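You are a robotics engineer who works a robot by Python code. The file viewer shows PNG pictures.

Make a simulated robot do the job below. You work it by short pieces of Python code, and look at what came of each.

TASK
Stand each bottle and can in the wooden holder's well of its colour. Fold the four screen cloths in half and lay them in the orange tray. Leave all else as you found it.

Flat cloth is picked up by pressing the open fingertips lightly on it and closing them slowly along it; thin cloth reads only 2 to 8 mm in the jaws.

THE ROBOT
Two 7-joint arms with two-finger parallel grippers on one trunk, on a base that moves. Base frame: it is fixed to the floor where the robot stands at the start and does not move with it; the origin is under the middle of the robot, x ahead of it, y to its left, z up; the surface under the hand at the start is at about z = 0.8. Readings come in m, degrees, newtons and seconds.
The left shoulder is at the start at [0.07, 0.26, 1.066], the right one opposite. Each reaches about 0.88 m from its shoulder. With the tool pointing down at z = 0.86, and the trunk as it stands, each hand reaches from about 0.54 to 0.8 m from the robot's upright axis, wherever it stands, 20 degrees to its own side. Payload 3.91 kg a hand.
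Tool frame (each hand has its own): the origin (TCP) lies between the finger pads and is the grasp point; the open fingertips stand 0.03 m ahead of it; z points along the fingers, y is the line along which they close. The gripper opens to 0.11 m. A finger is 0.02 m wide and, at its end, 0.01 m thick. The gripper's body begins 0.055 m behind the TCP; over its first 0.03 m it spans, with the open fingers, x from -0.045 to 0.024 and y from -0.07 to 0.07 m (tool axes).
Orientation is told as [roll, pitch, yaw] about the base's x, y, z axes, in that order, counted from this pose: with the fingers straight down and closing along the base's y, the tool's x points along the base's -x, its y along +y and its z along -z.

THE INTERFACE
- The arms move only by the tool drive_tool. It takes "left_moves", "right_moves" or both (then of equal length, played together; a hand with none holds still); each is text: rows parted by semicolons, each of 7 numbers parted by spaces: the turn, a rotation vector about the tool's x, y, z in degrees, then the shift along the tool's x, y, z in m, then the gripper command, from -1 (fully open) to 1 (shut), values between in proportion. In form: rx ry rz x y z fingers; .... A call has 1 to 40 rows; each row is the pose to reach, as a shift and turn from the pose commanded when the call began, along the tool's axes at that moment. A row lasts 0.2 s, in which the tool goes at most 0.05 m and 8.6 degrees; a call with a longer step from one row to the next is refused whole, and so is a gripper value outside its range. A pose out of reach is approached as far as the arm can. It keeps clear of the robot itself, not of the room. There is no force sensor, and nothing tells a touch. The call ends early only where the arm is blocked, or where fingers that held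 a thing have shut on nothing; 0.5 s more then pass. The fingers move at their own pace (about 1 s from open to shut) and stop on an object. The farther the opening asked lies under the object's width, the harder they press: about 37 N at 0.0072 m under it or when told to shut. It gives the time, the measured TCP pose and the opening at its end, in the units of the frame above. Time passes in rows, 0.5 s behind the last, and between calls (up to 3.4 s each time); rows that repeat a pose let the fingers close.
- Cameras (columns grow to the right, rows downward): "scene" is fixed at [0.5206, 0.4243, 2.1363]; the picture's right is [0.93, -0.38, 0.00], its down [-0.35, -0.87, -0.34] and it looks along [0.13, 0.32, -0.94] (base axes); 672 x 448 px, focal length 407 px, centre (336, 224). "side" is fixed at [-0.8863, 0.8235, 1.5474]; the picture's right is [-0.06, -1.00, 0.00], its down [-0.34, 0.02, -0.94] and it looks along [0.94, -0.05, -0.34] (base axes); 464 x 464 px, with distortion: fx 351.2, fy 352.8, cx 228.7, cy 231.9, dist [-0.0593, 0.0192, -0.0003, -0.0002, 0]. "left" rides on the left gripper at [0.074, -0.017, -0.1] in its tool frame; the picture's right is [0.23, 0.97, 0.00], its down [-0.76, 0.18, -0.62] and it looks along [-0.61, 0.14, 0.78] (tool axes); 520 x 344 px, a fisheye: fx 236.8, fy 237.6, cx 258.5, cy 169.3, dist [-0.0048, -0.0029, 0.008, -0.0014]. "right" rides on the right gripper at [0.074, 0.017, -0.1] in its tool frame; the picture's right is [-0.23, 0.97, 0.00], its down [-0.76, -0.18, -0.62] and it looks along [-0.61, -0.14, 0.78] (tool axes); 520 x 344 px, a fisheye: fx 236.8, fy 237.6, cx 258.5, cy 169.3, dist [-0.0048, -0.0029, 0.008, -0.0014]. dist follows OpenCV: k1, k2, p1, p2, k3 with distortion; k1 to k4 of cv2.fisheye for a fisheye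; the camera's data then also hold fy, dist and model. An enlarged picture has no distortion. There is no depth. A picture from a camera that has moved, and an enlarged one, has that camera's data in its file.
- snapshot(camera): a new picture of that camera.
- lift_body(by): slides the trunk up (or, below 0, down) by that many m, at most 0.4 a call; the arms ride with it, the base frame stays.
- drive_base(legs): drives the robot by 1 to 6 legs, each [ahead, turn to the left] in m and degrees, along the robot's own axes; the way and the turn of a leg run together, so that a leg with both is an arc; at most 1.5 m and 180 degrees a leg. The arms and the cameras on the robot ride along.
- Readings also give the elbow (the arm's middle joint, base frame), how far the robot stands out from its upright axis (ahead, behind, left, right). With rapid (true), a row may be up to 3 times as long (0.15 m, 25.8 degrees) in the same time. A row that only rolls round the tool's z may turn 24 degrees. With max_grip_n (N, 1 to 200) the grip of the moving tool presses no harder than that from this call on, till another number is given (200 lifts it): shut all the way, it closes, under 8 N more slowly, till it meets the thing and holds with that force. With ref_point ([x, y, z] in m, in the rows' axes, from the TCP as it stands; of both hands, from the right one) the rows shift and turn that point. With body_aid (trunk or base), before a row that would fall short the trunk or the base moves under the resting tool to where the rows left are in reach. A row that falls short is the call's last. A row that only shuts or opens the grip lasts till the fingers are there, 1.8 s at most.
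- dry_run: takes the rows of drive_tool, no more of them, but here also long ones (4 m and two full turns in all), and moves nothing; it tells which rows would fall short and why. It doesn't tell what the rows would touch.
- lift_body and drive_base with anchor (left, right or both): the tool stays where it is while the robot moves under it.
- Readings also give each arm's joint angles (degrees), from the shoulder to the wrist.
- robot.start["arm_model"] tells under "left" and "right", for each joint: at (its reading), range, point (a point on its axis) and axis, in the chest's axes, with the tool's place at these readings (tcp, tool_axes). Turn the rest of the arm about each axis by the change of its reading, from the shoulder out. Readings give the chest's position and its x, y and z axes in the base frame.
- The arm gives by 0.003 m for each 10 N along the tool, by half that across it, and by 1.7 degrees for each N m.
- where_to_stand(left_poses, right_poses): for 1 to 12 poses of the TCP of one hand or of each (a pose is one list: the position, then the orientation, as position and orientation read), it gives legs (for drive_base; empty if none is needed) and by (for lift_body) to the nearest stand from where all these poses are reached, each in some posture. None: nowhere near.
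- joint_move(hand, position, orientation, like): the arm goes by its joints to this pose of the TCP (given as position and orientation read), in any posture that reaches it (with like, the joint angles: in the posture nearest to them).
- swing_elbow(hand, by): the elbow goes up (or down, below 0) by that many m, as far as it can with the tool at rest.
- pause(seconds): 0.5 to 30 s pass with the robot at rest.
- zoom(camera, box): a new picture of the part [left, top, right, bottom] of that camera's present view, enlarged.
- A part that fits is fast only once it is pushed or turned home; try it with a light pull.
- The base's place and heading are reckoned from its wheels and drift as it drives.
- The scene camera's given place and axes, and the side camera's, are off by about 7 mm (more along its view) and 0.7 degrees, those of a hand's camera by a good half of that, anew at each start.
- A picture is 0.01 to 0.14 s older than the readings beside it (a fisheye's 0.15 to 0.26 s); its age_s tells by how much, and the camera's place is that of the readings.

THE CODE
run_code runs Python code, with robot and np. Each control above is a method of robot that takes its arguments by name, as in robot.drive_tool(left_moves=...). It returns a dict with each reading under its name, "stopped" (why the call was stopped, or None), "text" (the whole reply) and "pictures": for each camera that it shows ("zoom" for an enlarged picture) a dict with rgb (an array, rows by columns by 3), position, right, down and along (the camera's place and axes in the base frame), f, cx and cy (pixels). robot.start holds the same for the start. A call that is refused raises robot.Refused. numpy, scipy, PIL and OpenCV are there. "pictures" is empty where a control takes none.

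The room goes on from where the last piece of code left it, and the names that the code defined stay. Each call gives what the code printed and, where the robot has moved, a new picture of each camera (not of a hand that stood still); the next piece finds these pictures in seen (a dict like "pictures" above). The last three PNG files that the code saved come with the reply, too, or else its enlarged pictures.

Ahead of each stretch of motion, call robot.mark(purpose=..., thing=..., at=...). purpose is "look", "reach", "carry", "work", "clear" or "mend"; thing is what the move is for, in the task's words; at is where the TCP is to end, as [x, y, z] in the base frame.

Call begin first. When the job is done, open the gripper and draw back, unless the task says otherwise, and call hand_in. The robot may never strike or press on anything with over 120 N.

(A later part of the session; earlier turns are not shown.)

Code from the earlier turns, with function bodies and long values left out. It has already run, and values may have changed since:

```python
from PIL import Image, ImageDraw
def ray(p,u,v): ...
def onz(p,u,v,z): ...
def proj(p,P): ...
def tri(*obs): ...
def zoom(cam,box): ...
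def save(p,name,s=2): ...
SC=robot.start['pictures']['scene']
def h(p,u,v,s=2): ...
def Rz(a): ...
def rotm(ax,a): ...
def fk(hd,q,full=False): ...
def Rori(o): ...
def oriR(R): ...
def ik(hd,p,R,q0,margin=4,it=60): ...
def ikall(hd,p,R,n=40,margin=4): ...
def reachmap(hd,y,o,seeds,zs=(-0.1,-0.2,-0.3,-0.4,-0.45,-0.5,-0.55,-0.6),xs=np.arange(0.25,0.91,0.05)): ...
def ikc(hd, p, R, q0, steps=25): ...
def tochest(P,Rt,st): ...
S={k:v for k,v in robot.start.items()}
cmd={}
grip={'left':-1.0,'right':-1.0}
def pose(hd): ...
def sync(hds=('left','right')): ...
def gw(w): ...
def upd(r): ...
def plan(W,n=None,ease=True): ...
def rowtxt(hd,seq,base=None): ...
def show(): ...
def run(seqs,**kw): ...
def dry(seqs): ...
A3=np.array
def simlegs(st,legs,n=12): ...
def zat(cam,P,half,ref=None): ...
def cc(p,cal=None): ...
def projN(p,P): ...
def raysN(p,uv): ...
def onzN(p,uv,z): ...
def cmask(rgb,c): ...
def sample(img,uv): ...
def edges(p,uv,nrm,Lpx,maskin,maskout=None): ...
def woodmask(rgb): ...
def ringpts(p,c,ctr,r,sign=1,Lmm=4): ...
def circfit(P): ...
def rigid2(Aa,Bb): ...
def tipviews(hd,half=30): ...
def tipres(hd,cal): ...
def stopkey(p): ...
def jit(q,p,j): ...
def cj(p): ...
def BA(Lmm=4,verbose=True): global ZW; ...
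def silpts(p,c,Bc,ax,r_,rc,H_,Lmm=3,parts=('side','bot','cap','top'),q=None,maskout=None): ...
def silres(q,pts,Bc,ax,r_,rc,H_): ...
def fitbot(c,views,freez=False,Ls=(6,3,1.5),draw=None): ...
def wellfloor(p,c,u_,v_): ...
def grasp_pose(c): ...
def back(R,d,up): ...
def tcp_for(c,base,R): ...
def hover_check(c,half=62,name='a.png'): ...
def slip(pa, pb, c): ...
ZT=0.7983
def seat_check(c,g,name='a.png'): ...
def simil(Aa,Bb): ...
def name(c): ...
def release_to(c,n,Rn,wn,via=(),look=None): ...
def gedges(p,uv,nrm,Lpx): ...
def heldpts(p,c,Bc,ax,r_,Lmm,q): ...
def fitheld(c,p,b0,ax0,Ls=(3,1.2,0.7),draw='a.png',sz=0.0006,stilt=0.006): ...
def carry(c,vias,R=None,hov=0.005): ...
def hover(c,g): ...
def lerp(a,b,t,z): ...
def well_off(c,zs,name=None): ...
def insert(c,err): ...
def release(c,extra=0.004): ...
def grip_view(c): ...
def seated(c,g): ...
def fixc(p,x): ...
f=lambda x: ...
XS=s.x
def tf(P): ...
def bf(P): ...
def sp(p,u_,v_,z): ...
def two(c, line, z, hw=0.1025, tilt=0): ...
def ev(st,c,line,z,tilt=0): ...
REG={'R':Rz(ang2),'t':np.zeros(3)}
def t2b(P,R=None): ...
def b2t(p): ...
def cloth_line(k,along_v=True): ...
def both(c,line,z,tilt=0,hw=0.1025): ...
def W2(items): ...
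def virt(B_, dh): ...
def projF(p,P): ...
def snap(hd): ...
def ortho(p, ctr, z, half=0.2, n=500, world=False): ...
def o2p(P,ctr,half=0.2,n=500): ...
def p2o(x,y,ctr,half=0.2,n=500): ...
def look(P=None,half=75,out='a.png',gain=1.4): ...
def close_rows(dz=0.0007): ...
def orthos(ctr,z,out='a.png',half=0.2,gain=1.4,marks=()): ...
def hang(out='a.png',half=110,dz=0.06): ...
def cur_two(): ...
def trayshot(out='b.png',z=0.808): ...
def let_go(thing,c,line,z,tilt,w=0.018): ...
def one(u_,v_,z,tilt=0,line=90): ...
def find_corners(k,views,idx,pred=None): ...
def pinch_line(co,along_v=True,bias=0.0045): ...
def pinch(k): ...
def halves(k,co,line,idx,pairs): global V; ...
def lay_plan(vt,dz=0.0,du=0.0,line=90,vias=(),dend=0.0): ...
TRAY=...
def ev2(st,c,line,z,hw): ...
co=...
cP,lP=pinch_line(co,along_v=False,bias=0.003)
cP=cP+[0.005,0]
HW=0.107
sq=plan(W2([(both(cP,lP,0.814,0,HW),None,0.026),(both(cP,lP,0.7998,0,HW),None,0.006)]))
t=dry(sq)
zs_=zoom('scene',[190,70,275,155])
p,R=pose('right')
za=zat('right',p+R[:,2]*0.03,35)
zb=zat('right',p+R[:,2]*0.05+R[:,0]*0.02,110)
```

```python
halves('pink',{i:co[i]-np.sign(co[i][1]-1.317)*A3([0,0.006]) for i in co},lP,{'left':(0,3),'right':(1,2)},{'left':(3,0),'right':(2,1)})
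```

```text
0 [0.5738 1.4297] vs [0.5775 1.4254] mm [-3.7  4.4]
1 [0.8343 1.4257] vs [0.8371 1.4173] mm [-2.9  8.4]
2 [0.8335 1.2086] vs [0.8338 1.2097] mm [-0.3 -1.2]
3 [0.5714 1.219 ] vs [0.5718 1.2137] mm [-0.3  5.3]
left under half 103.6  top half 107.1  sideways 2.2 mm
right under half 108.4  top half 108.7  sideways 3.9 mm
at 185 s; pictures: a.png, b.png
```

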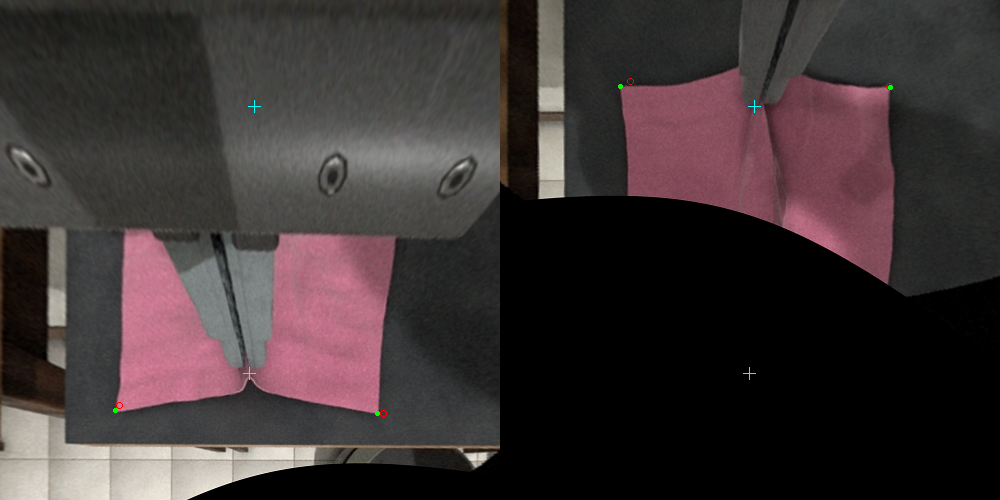

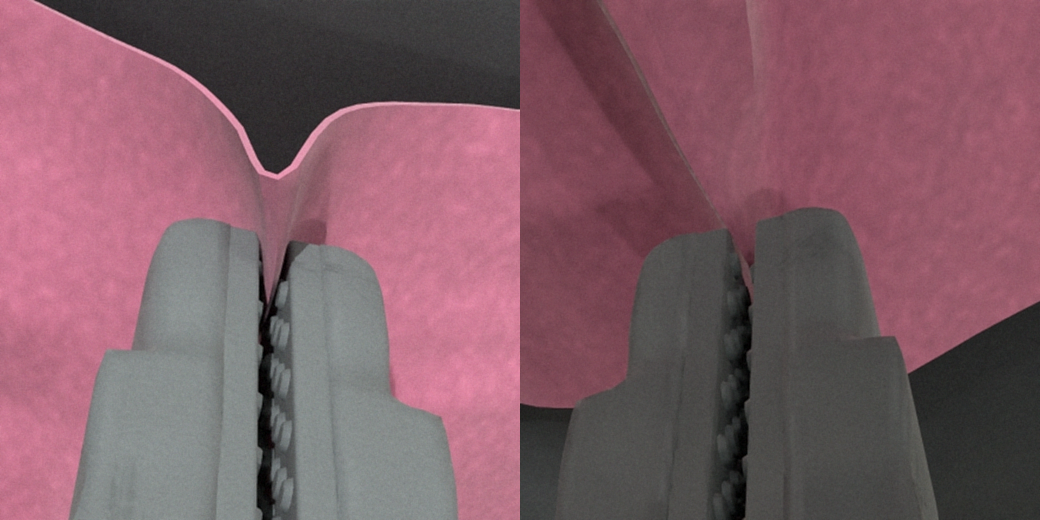

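```python
show()
HW=0.106
top=both((0.555,1.15),162,0.992,0,HW)
robot.mark(purpose='work',thing='pink screen cloth',at=top['left'][0].tolist())
sq=plan(W2([(both(cP+[-0.002,-0.003],lP,0.88,0,HW),1.0,0.018),(both(cP+[-0.012,-0.018],lP-1,0.93,0,HW),1.0,0.024),(both(cP+[-0.07,-0.095],171,0.978,0,HW),1.0,0.03),(top,1.0,0.03)]));t=dry(sq);print(len(sq['left']),t)
if 'every' in t:
    run(sq);show();hang();save(zoom('side',[45,200,165,320]),'c.png',2)
```

```text
left [0.3937, 1.3988, 0.8622] [0.0, -0.1, 7.5] w 0.0018 [91.9, -10.7, -123.0, 54.1, -62.9, 20.3, 89.0] err mm [0.3 0.1 0.2]
right [0.6056, 1.427, 0.862] [0.1, -0.1, 7.8] w 0.0017 [93.9, 4.6, -136.4, 50.2, -53.6, 30.6, -145.7] err mm [0.1 0.1 0. ]
t 184.7 base [0.2703, 0.816, 77.8] chest [0.2702, 0.8139, 1.2176] stopped None
16 every row is in reach
left [0.2682, 1.2382, 1.022] [-0.2, 0.0, -9.0] w 0.0018 [113.3, 13.6, -105.4, 122.3, -69.7, 14.1, 111.3] err mm [ 0.7 -0.2 -0. ]
right [0.4765, 1.2044, 1.0218] [0.2, 0.1, -9.0] w 0.0017 [115.2, 17.3, -109.4, 122.9, -67.4, 13.9, -78.9] err mm [-0.3 -0.2 -0.2]
t 188.4 base [0.2703, 0.816, 77.8] chest [0.2701, 0.8139, 1.2174] stopped None
at 189 s; pictures: scene, right, left, side, a.png, c.png
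```

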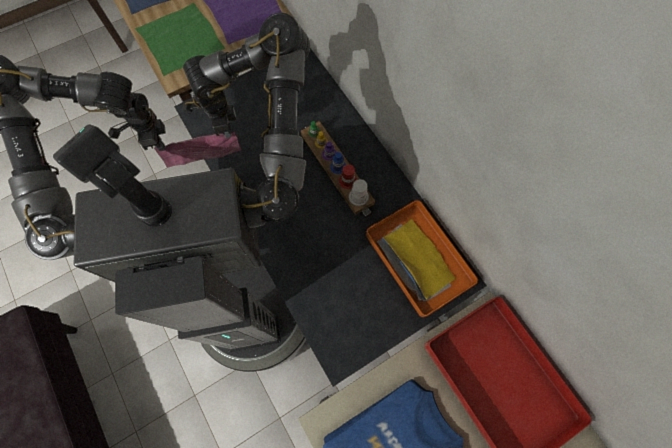

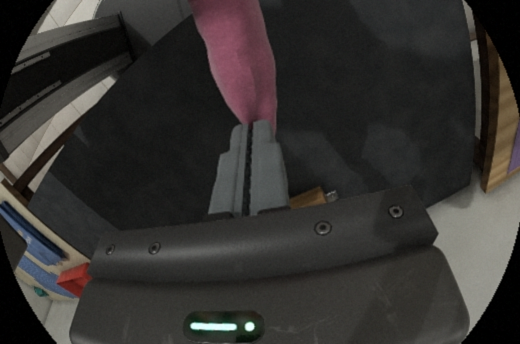

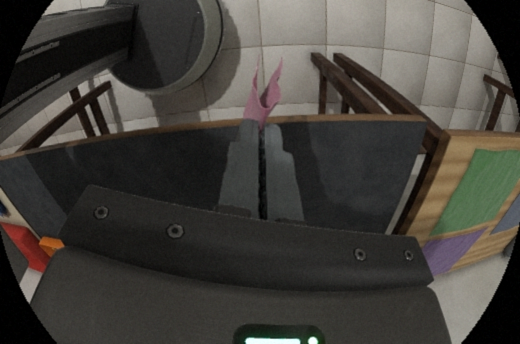

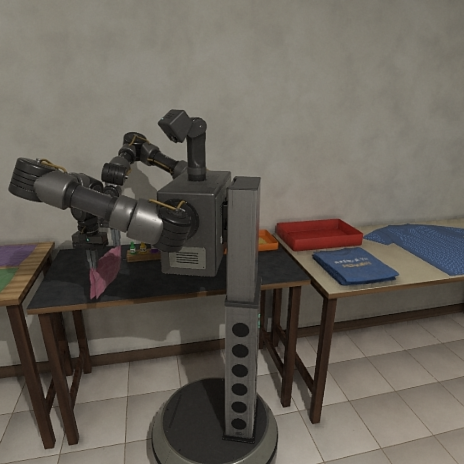

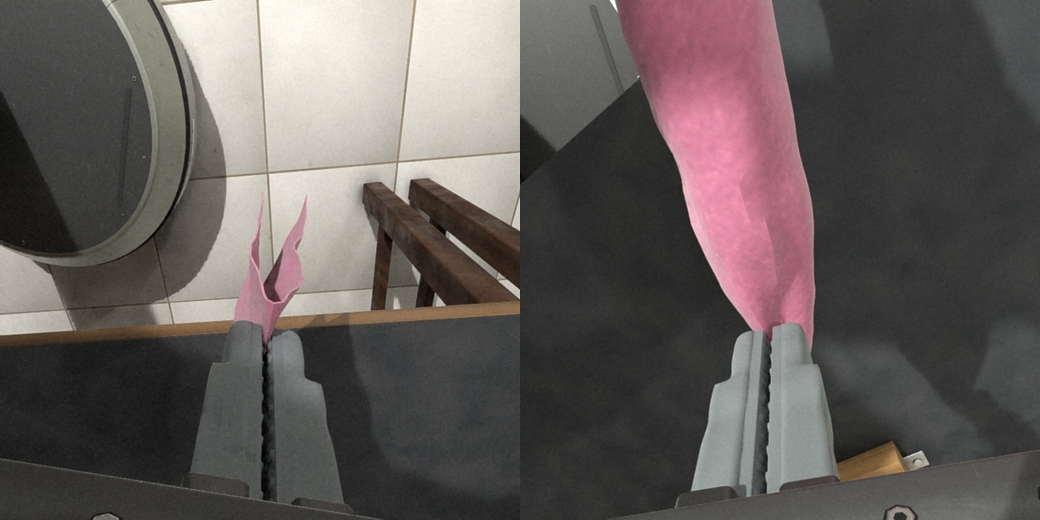

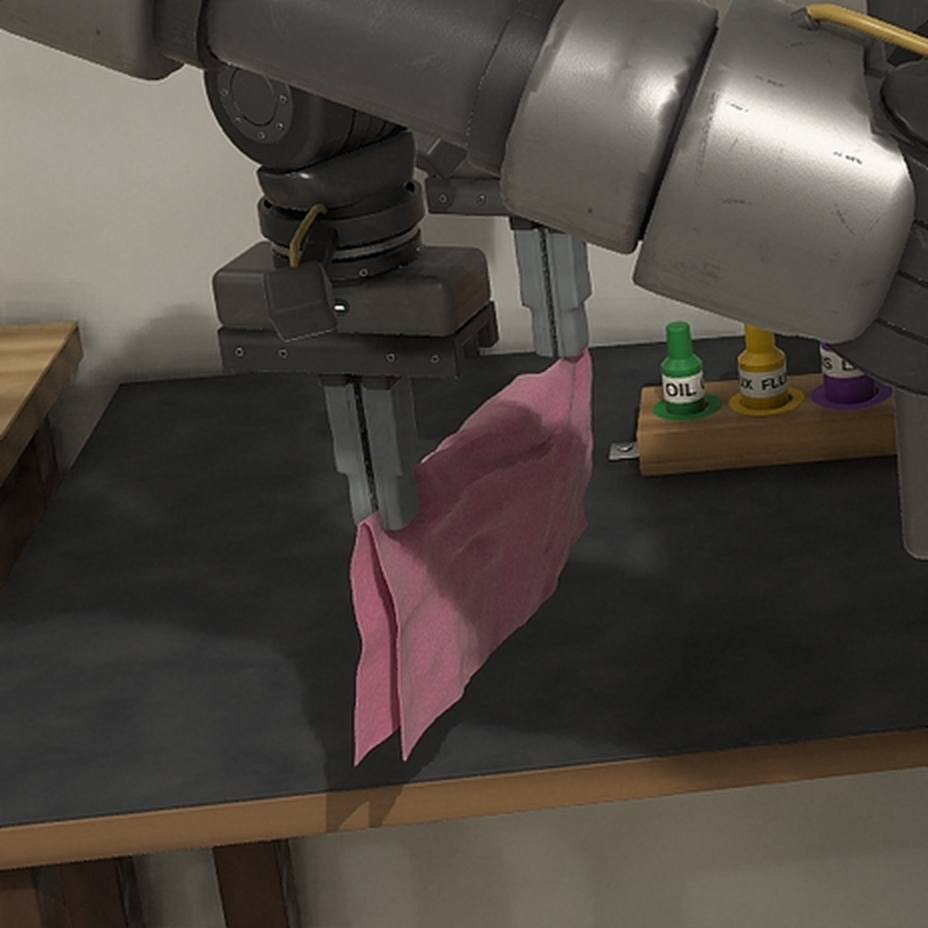

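```python
robot.mark(purpose='carry',thing='pink screen cloth',at=both((0.95,0.48),90,0.833,32,HW)['left'][0].tolist())
r=upd(robot.drive_base(legs=[[0,float(-15.0-S['robot x, y, heading'][2])]]));sync();show();print(cur_two())
V={hd:snap(hd) for hd in('left','right')}
orthos((0.95,0.55),ZT+0.04,half=0.3,marks=TRAY)
zl=zat('left',t2b([0.99,0.48,0.815]),70);save(zl,'b.png',2)
zr=zoom('side',[245,215,315,285]);hang('c.png')
```

```text
left [0.6939, 0.7989, 1.0216] [0.3, -0.1, -101.7] w 0.0017 [113.2, 13.6, -105.4, 122.7, -69.7, 13.6, 111.3] err mm [0. 0. 0.]
right [0.6525, 0.5915, 1.0218] [0.2, 0.1, -101.6] w 0.0015 [115.2, 17.3, -109.3, 122.8, -67.4, 14.0, -78.7] err mm [0. 0. 0.]
t 193.7 base [0.2683, 0.8122, -14.6] chest [0.2702, 0.8135, 1.2174] stopped None
(array([0.7719, 0.5837]), np.float64(69.87986608378411), np.float64(0.9916004569245523), np.float64(0.1056932401062241))
at 194 s; pictures: scene, right, left, side, a.png, b.png, c.png
```

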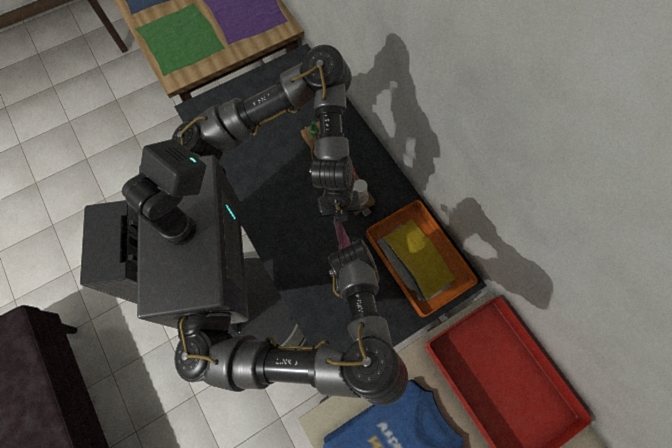

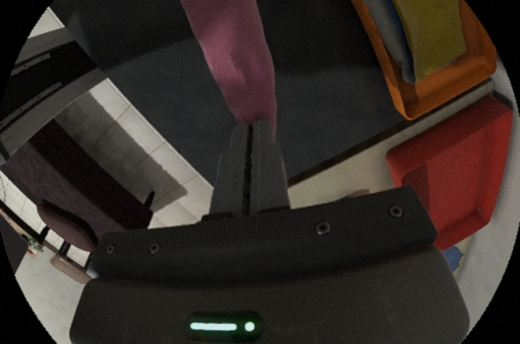

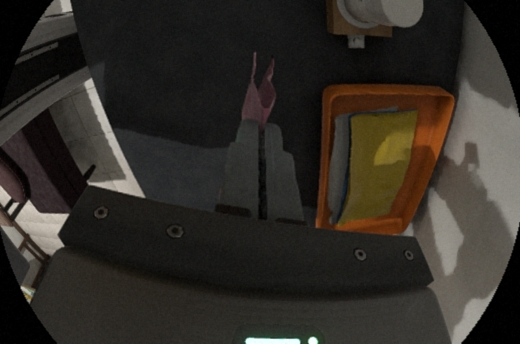

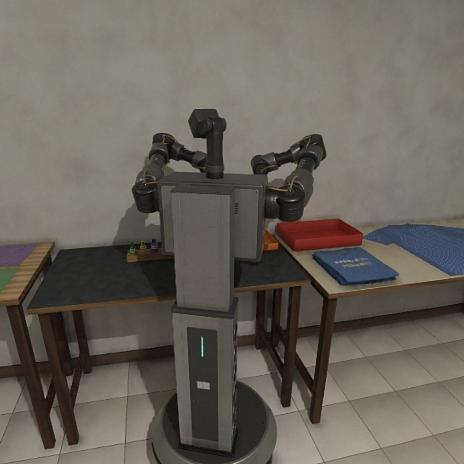

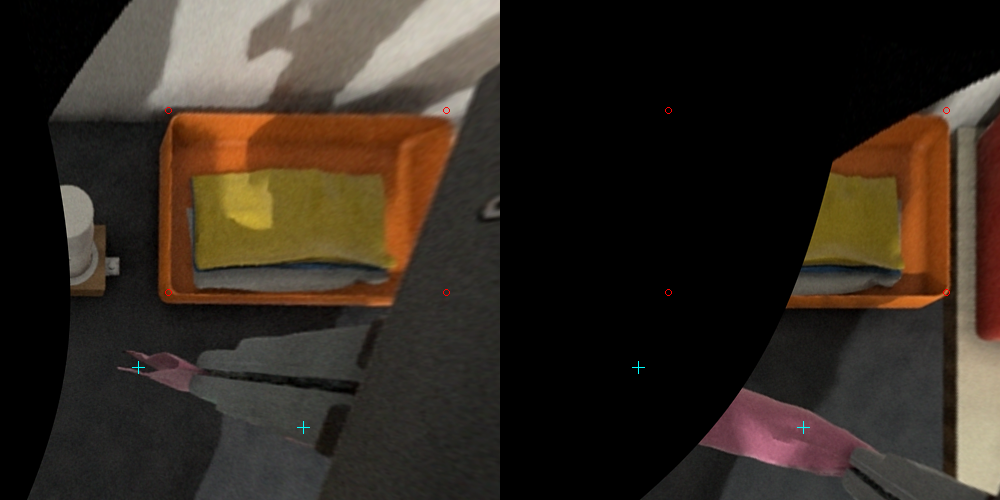

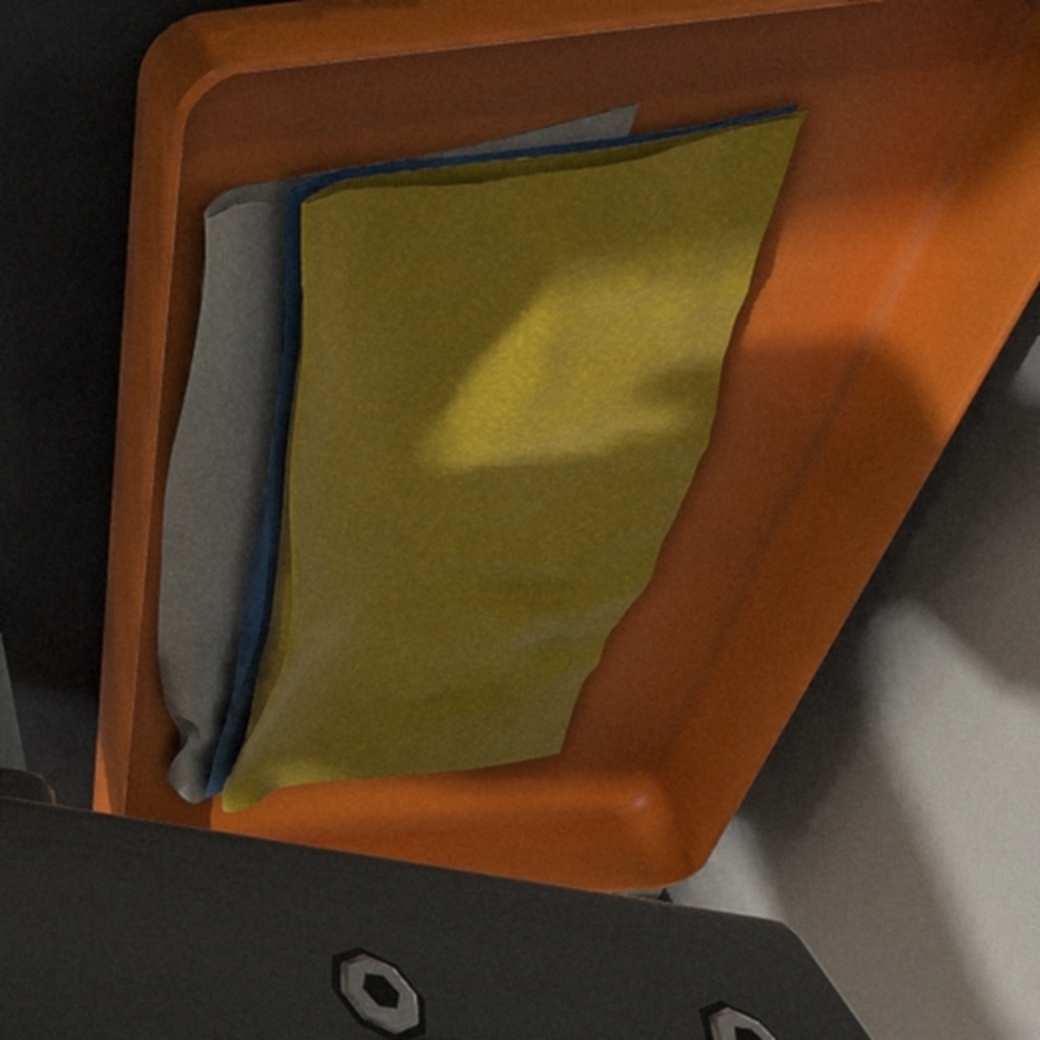

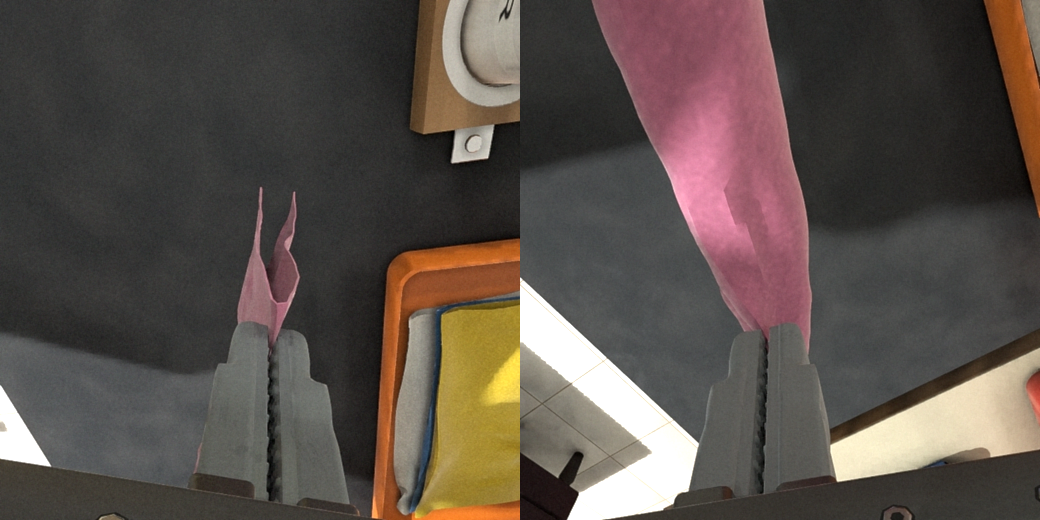

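```python
B=lambda u_,z,t:both((u_,0.476),90,z,t,HW)
items=[(both((0.915,0.505),82,0.992,10,HW),1.0,0.035),(B(1.045,0.976,19),1.0,0.032),(B(1.080,0.946,24),1.0,0.016),(B(1.071,0.921,25),1.0,0.012),(B(1.036,0.903,27),1.0,0.016),(B(0.992,0.868,30),1.0,0.02),(B(0.963,0.843,32),1.0,0.018),(B(0.946,0.831,32),1.0,0.011)]
sq=plan(W2(items));t=dry(sq);print(len(sq['left']),t)
if 'every' in t:
    run(sq);show();trayshot();hang(dz=0.0,half=125)
```

```text
27 every row is in reach
left [0.8296, 0.7181, 0.8564] [31.9, 0.1, -81.2] w 0.0018 [93.6, -8.5, -125.0, 86.9, -70.9, -22.3, 121.7] err mm [-0.3  0.4 -0. ]
right [0.8625, 0.5084, 0.8557] [31.9, 0.0, -81.1] w 0.0015 [92.7, 21.8, -125.1, 88.6, -32.1, -18.5, -139.5] err mm [ 0.1  0.2 -0.7]
t 200.0 base [0.2683, 0.8122, -14.6] chest [0.2703, 0.8136, 1.2171] stopped None
at 200 s; pictures: scene, right, left, side, b.png, a.png
```

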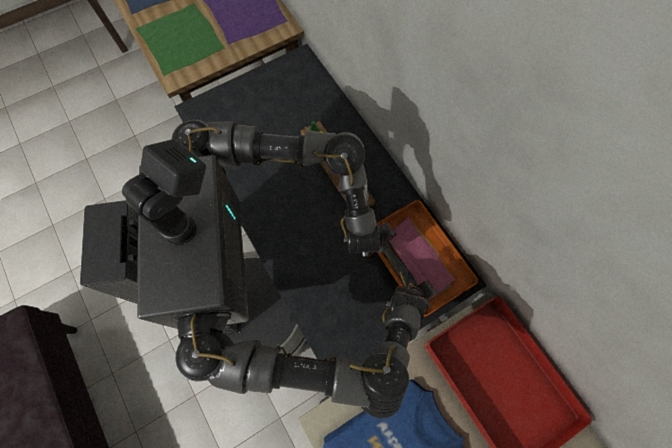

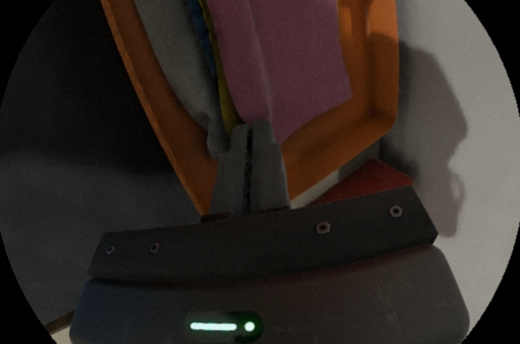

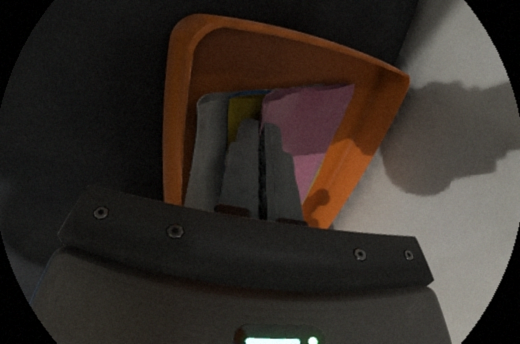

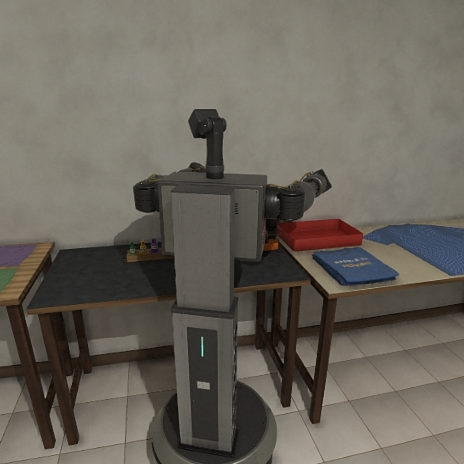

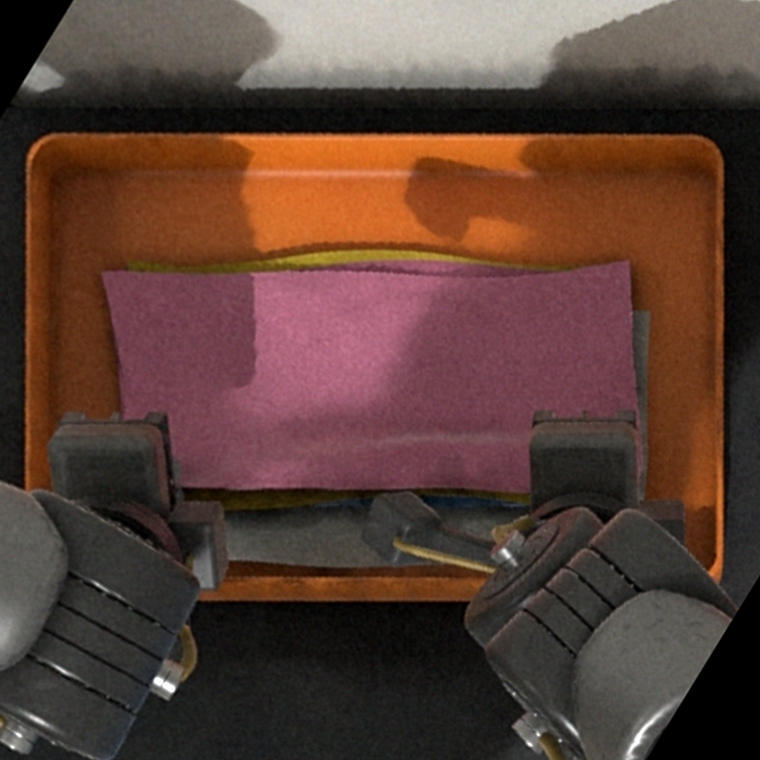

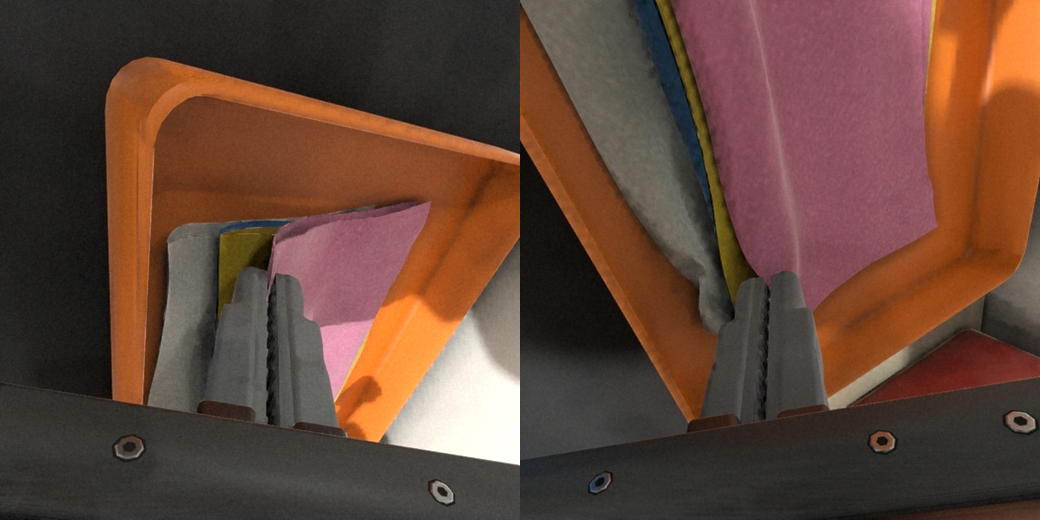

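```python
tl=32;s_,c_=np.sin(np.radians(tl)),np.cos(np.radians(tl));end=both((0.77,0.52),82,1.0,8,0.125)
robot.mark(purpose='clear',thing='pink screen cloth',at=end['left'][0].tolist())
first={hd:[(*cmd[hd],gw(0.018))] for hd in('left','right')}
keep=dict(grip);grip['left']=grip['right']=gw(0.018)
sq=plan(W2([(B(0.946-0.03*s_,0.832+0.03*c_,tl),gw(0.018),0.014),(B(0.946-0.07*s_,0.832+0.075*c_,tl-3),gw(0.022),0.028),(end,-1.0,0.04)]))
sq={hd:first[hd]+sq[hd] for hd in sq};t=dry(sq);print(len(sq['left']),t)
if 'every' in t:
    run(sq);show();trayshot('a.png',0.815)
    save(zoom('scene',[280,105,400,225]),'b.png',1)
    save(zat('left',t2b([0.99,0.48,0.815]),75),'c.png',2)
else: grip.update(keep)
```

```text
12 every row is in reach
left [0.6755, 0.7574, 1.0295] [8.1, 0.0, -89.2] w 0.1098 [118.1, 3.1, -106.6, 123.0, -68.1, 9.9, 133.5] err mm [ 0.3  0.6 -0.2]
right [0.6788, 0.5065, 1.0296] [8.1, 0.0, -89.2] w 0.1098 [121.2, 28.3, -119.6, 123.3, -61.9, 7.5, -103.4] err mm [ 0.  -0.3 -0.1]
t 203.1 base [0.2683, 0.8122, -14.6] chest [0.2703, 0.8138, 1.2167] stopped None
at 203 s; pictures: scene, right, left, side, a.png, b.png, c.png
```

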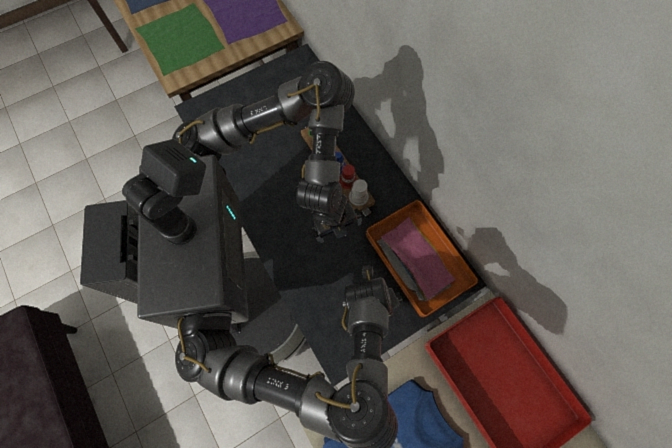

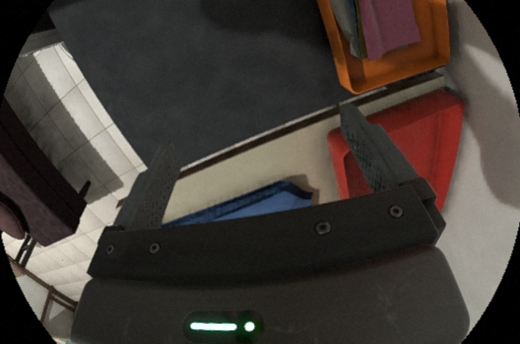

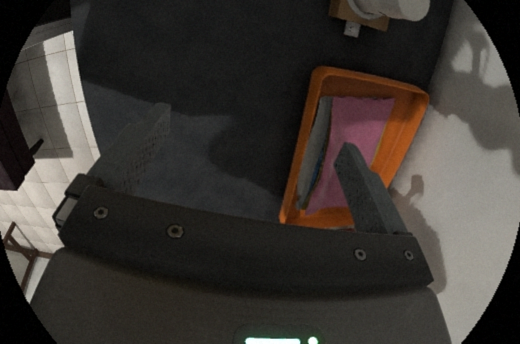

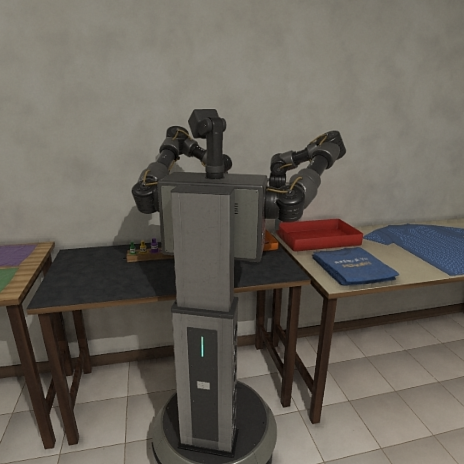

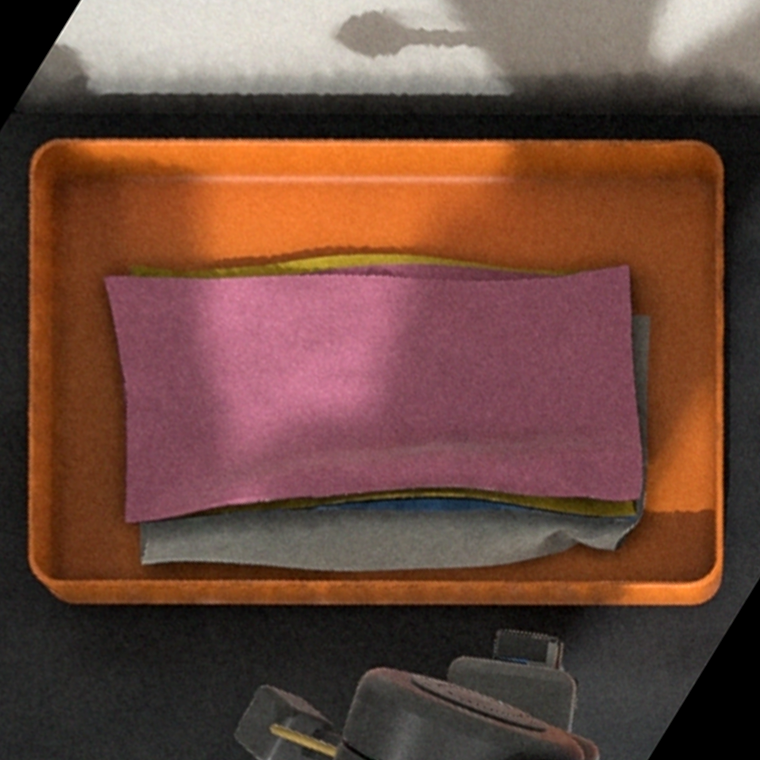

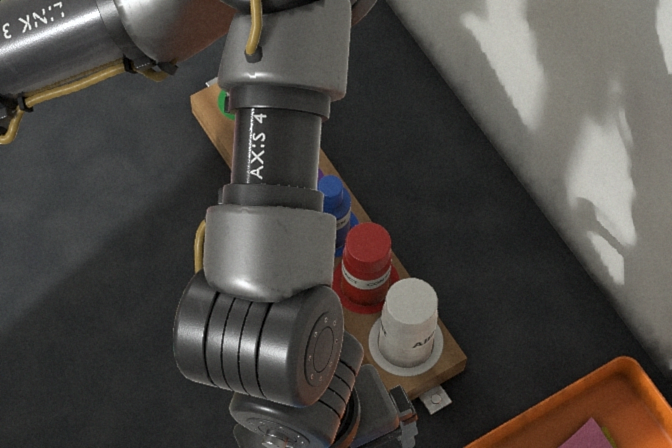

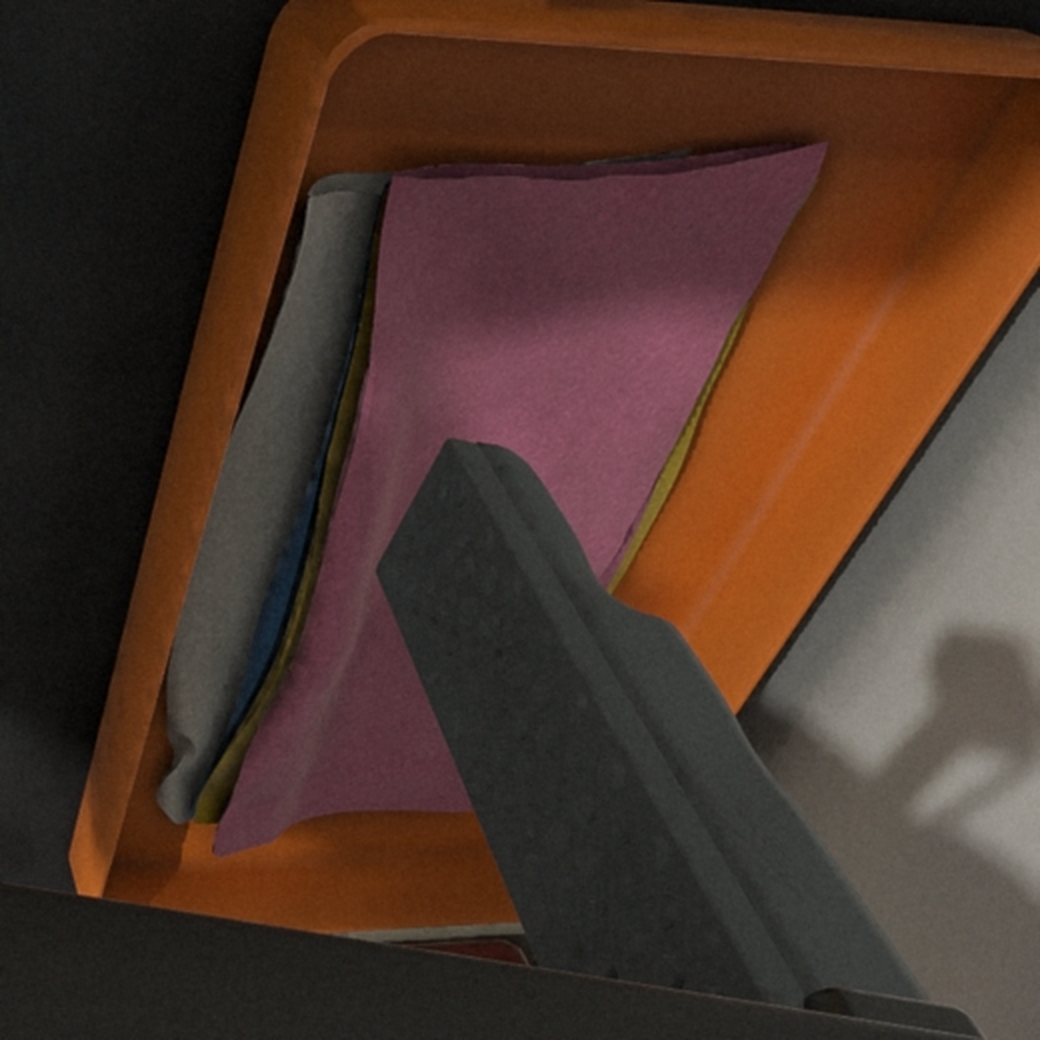

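```python
zr=zat('right',t2b([0.98,0.42,0.82]),62);save(zr,'a.png',2)
save(zoom('side',[118,222,178,282]),'b.png',1)
# height of the pink fold edge: left-camera rays against the fold line seen from above
zl=zat('left',t2b([0.99,0.48,0.815]),75);q=cc(zl);sc0=fixc(SC,XS)
edge=np.array([[1.193-y*0.0005,0.67-x*0.0005,0.815] for x,y in((127,521),(200,509),(280,497),(380,488),(450,486),(520,492),(580,498),(640,500))]);cam=tf(sc0['position'])
for u_,v_ in((392,178),(378,300),(360,410),(328,530),(300,650),(262,735),(215,855)):
    o,d=ray(q,u_/2,v_/2);o=b2t(o)+A3([0.003,0.004,0]);d=REG['R'].T@d;best=None
    for z in np.arange(0.80,0.87,0.0005):
        P=o+d*(z-o[2])/d[2];Q=cam+(P-cam)*(0.815-cam[2])/(z-cam[2]);e=abs(Q[0]-np.interp(Q[1],edge[::-1,1],edge[::-1,0]))
        if best is None or e<best[0]: best=(e,P)
    print(best[1])
```

```text
[0.9293 0.6111 0.827 ]
[0.9279 0.5853 0.8415]
[0.9331 0.553  0.8415]
[0.9424 0.5043 0.8305]
[0.9436 0.4607 0.836 ]
[0.9428 0.4184 0.8325]
[0.9369 0.363  0.839 ]
at 203 s; pictures: a.png, b.png
```

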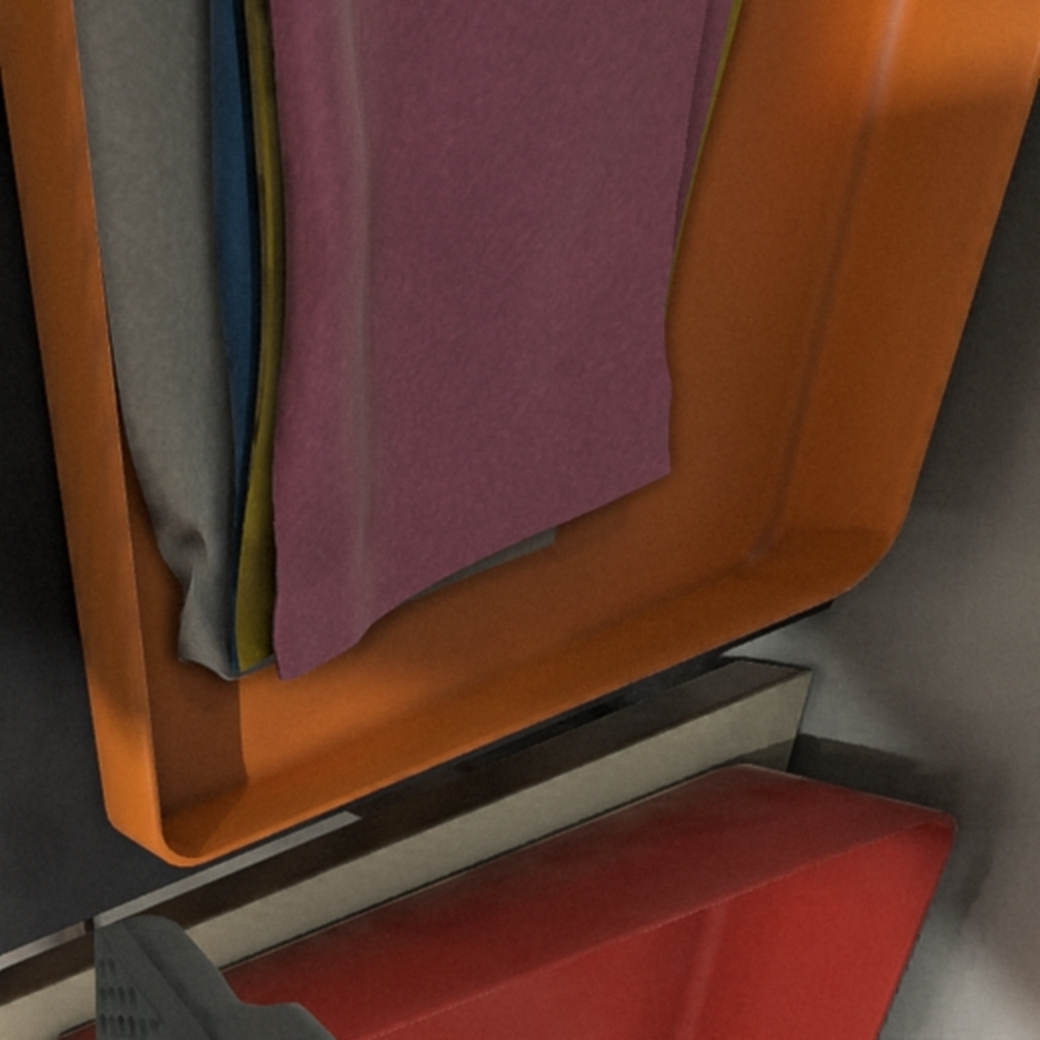

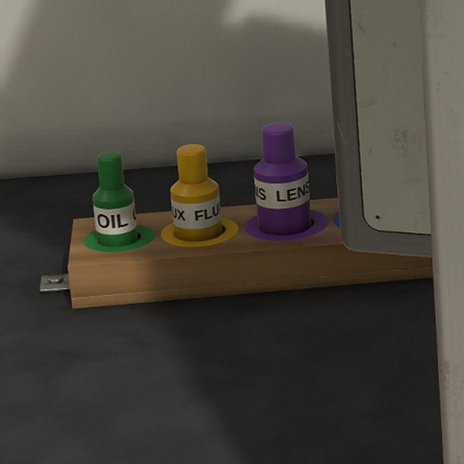

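Request:
hand_in()

```text
Handed in.
```

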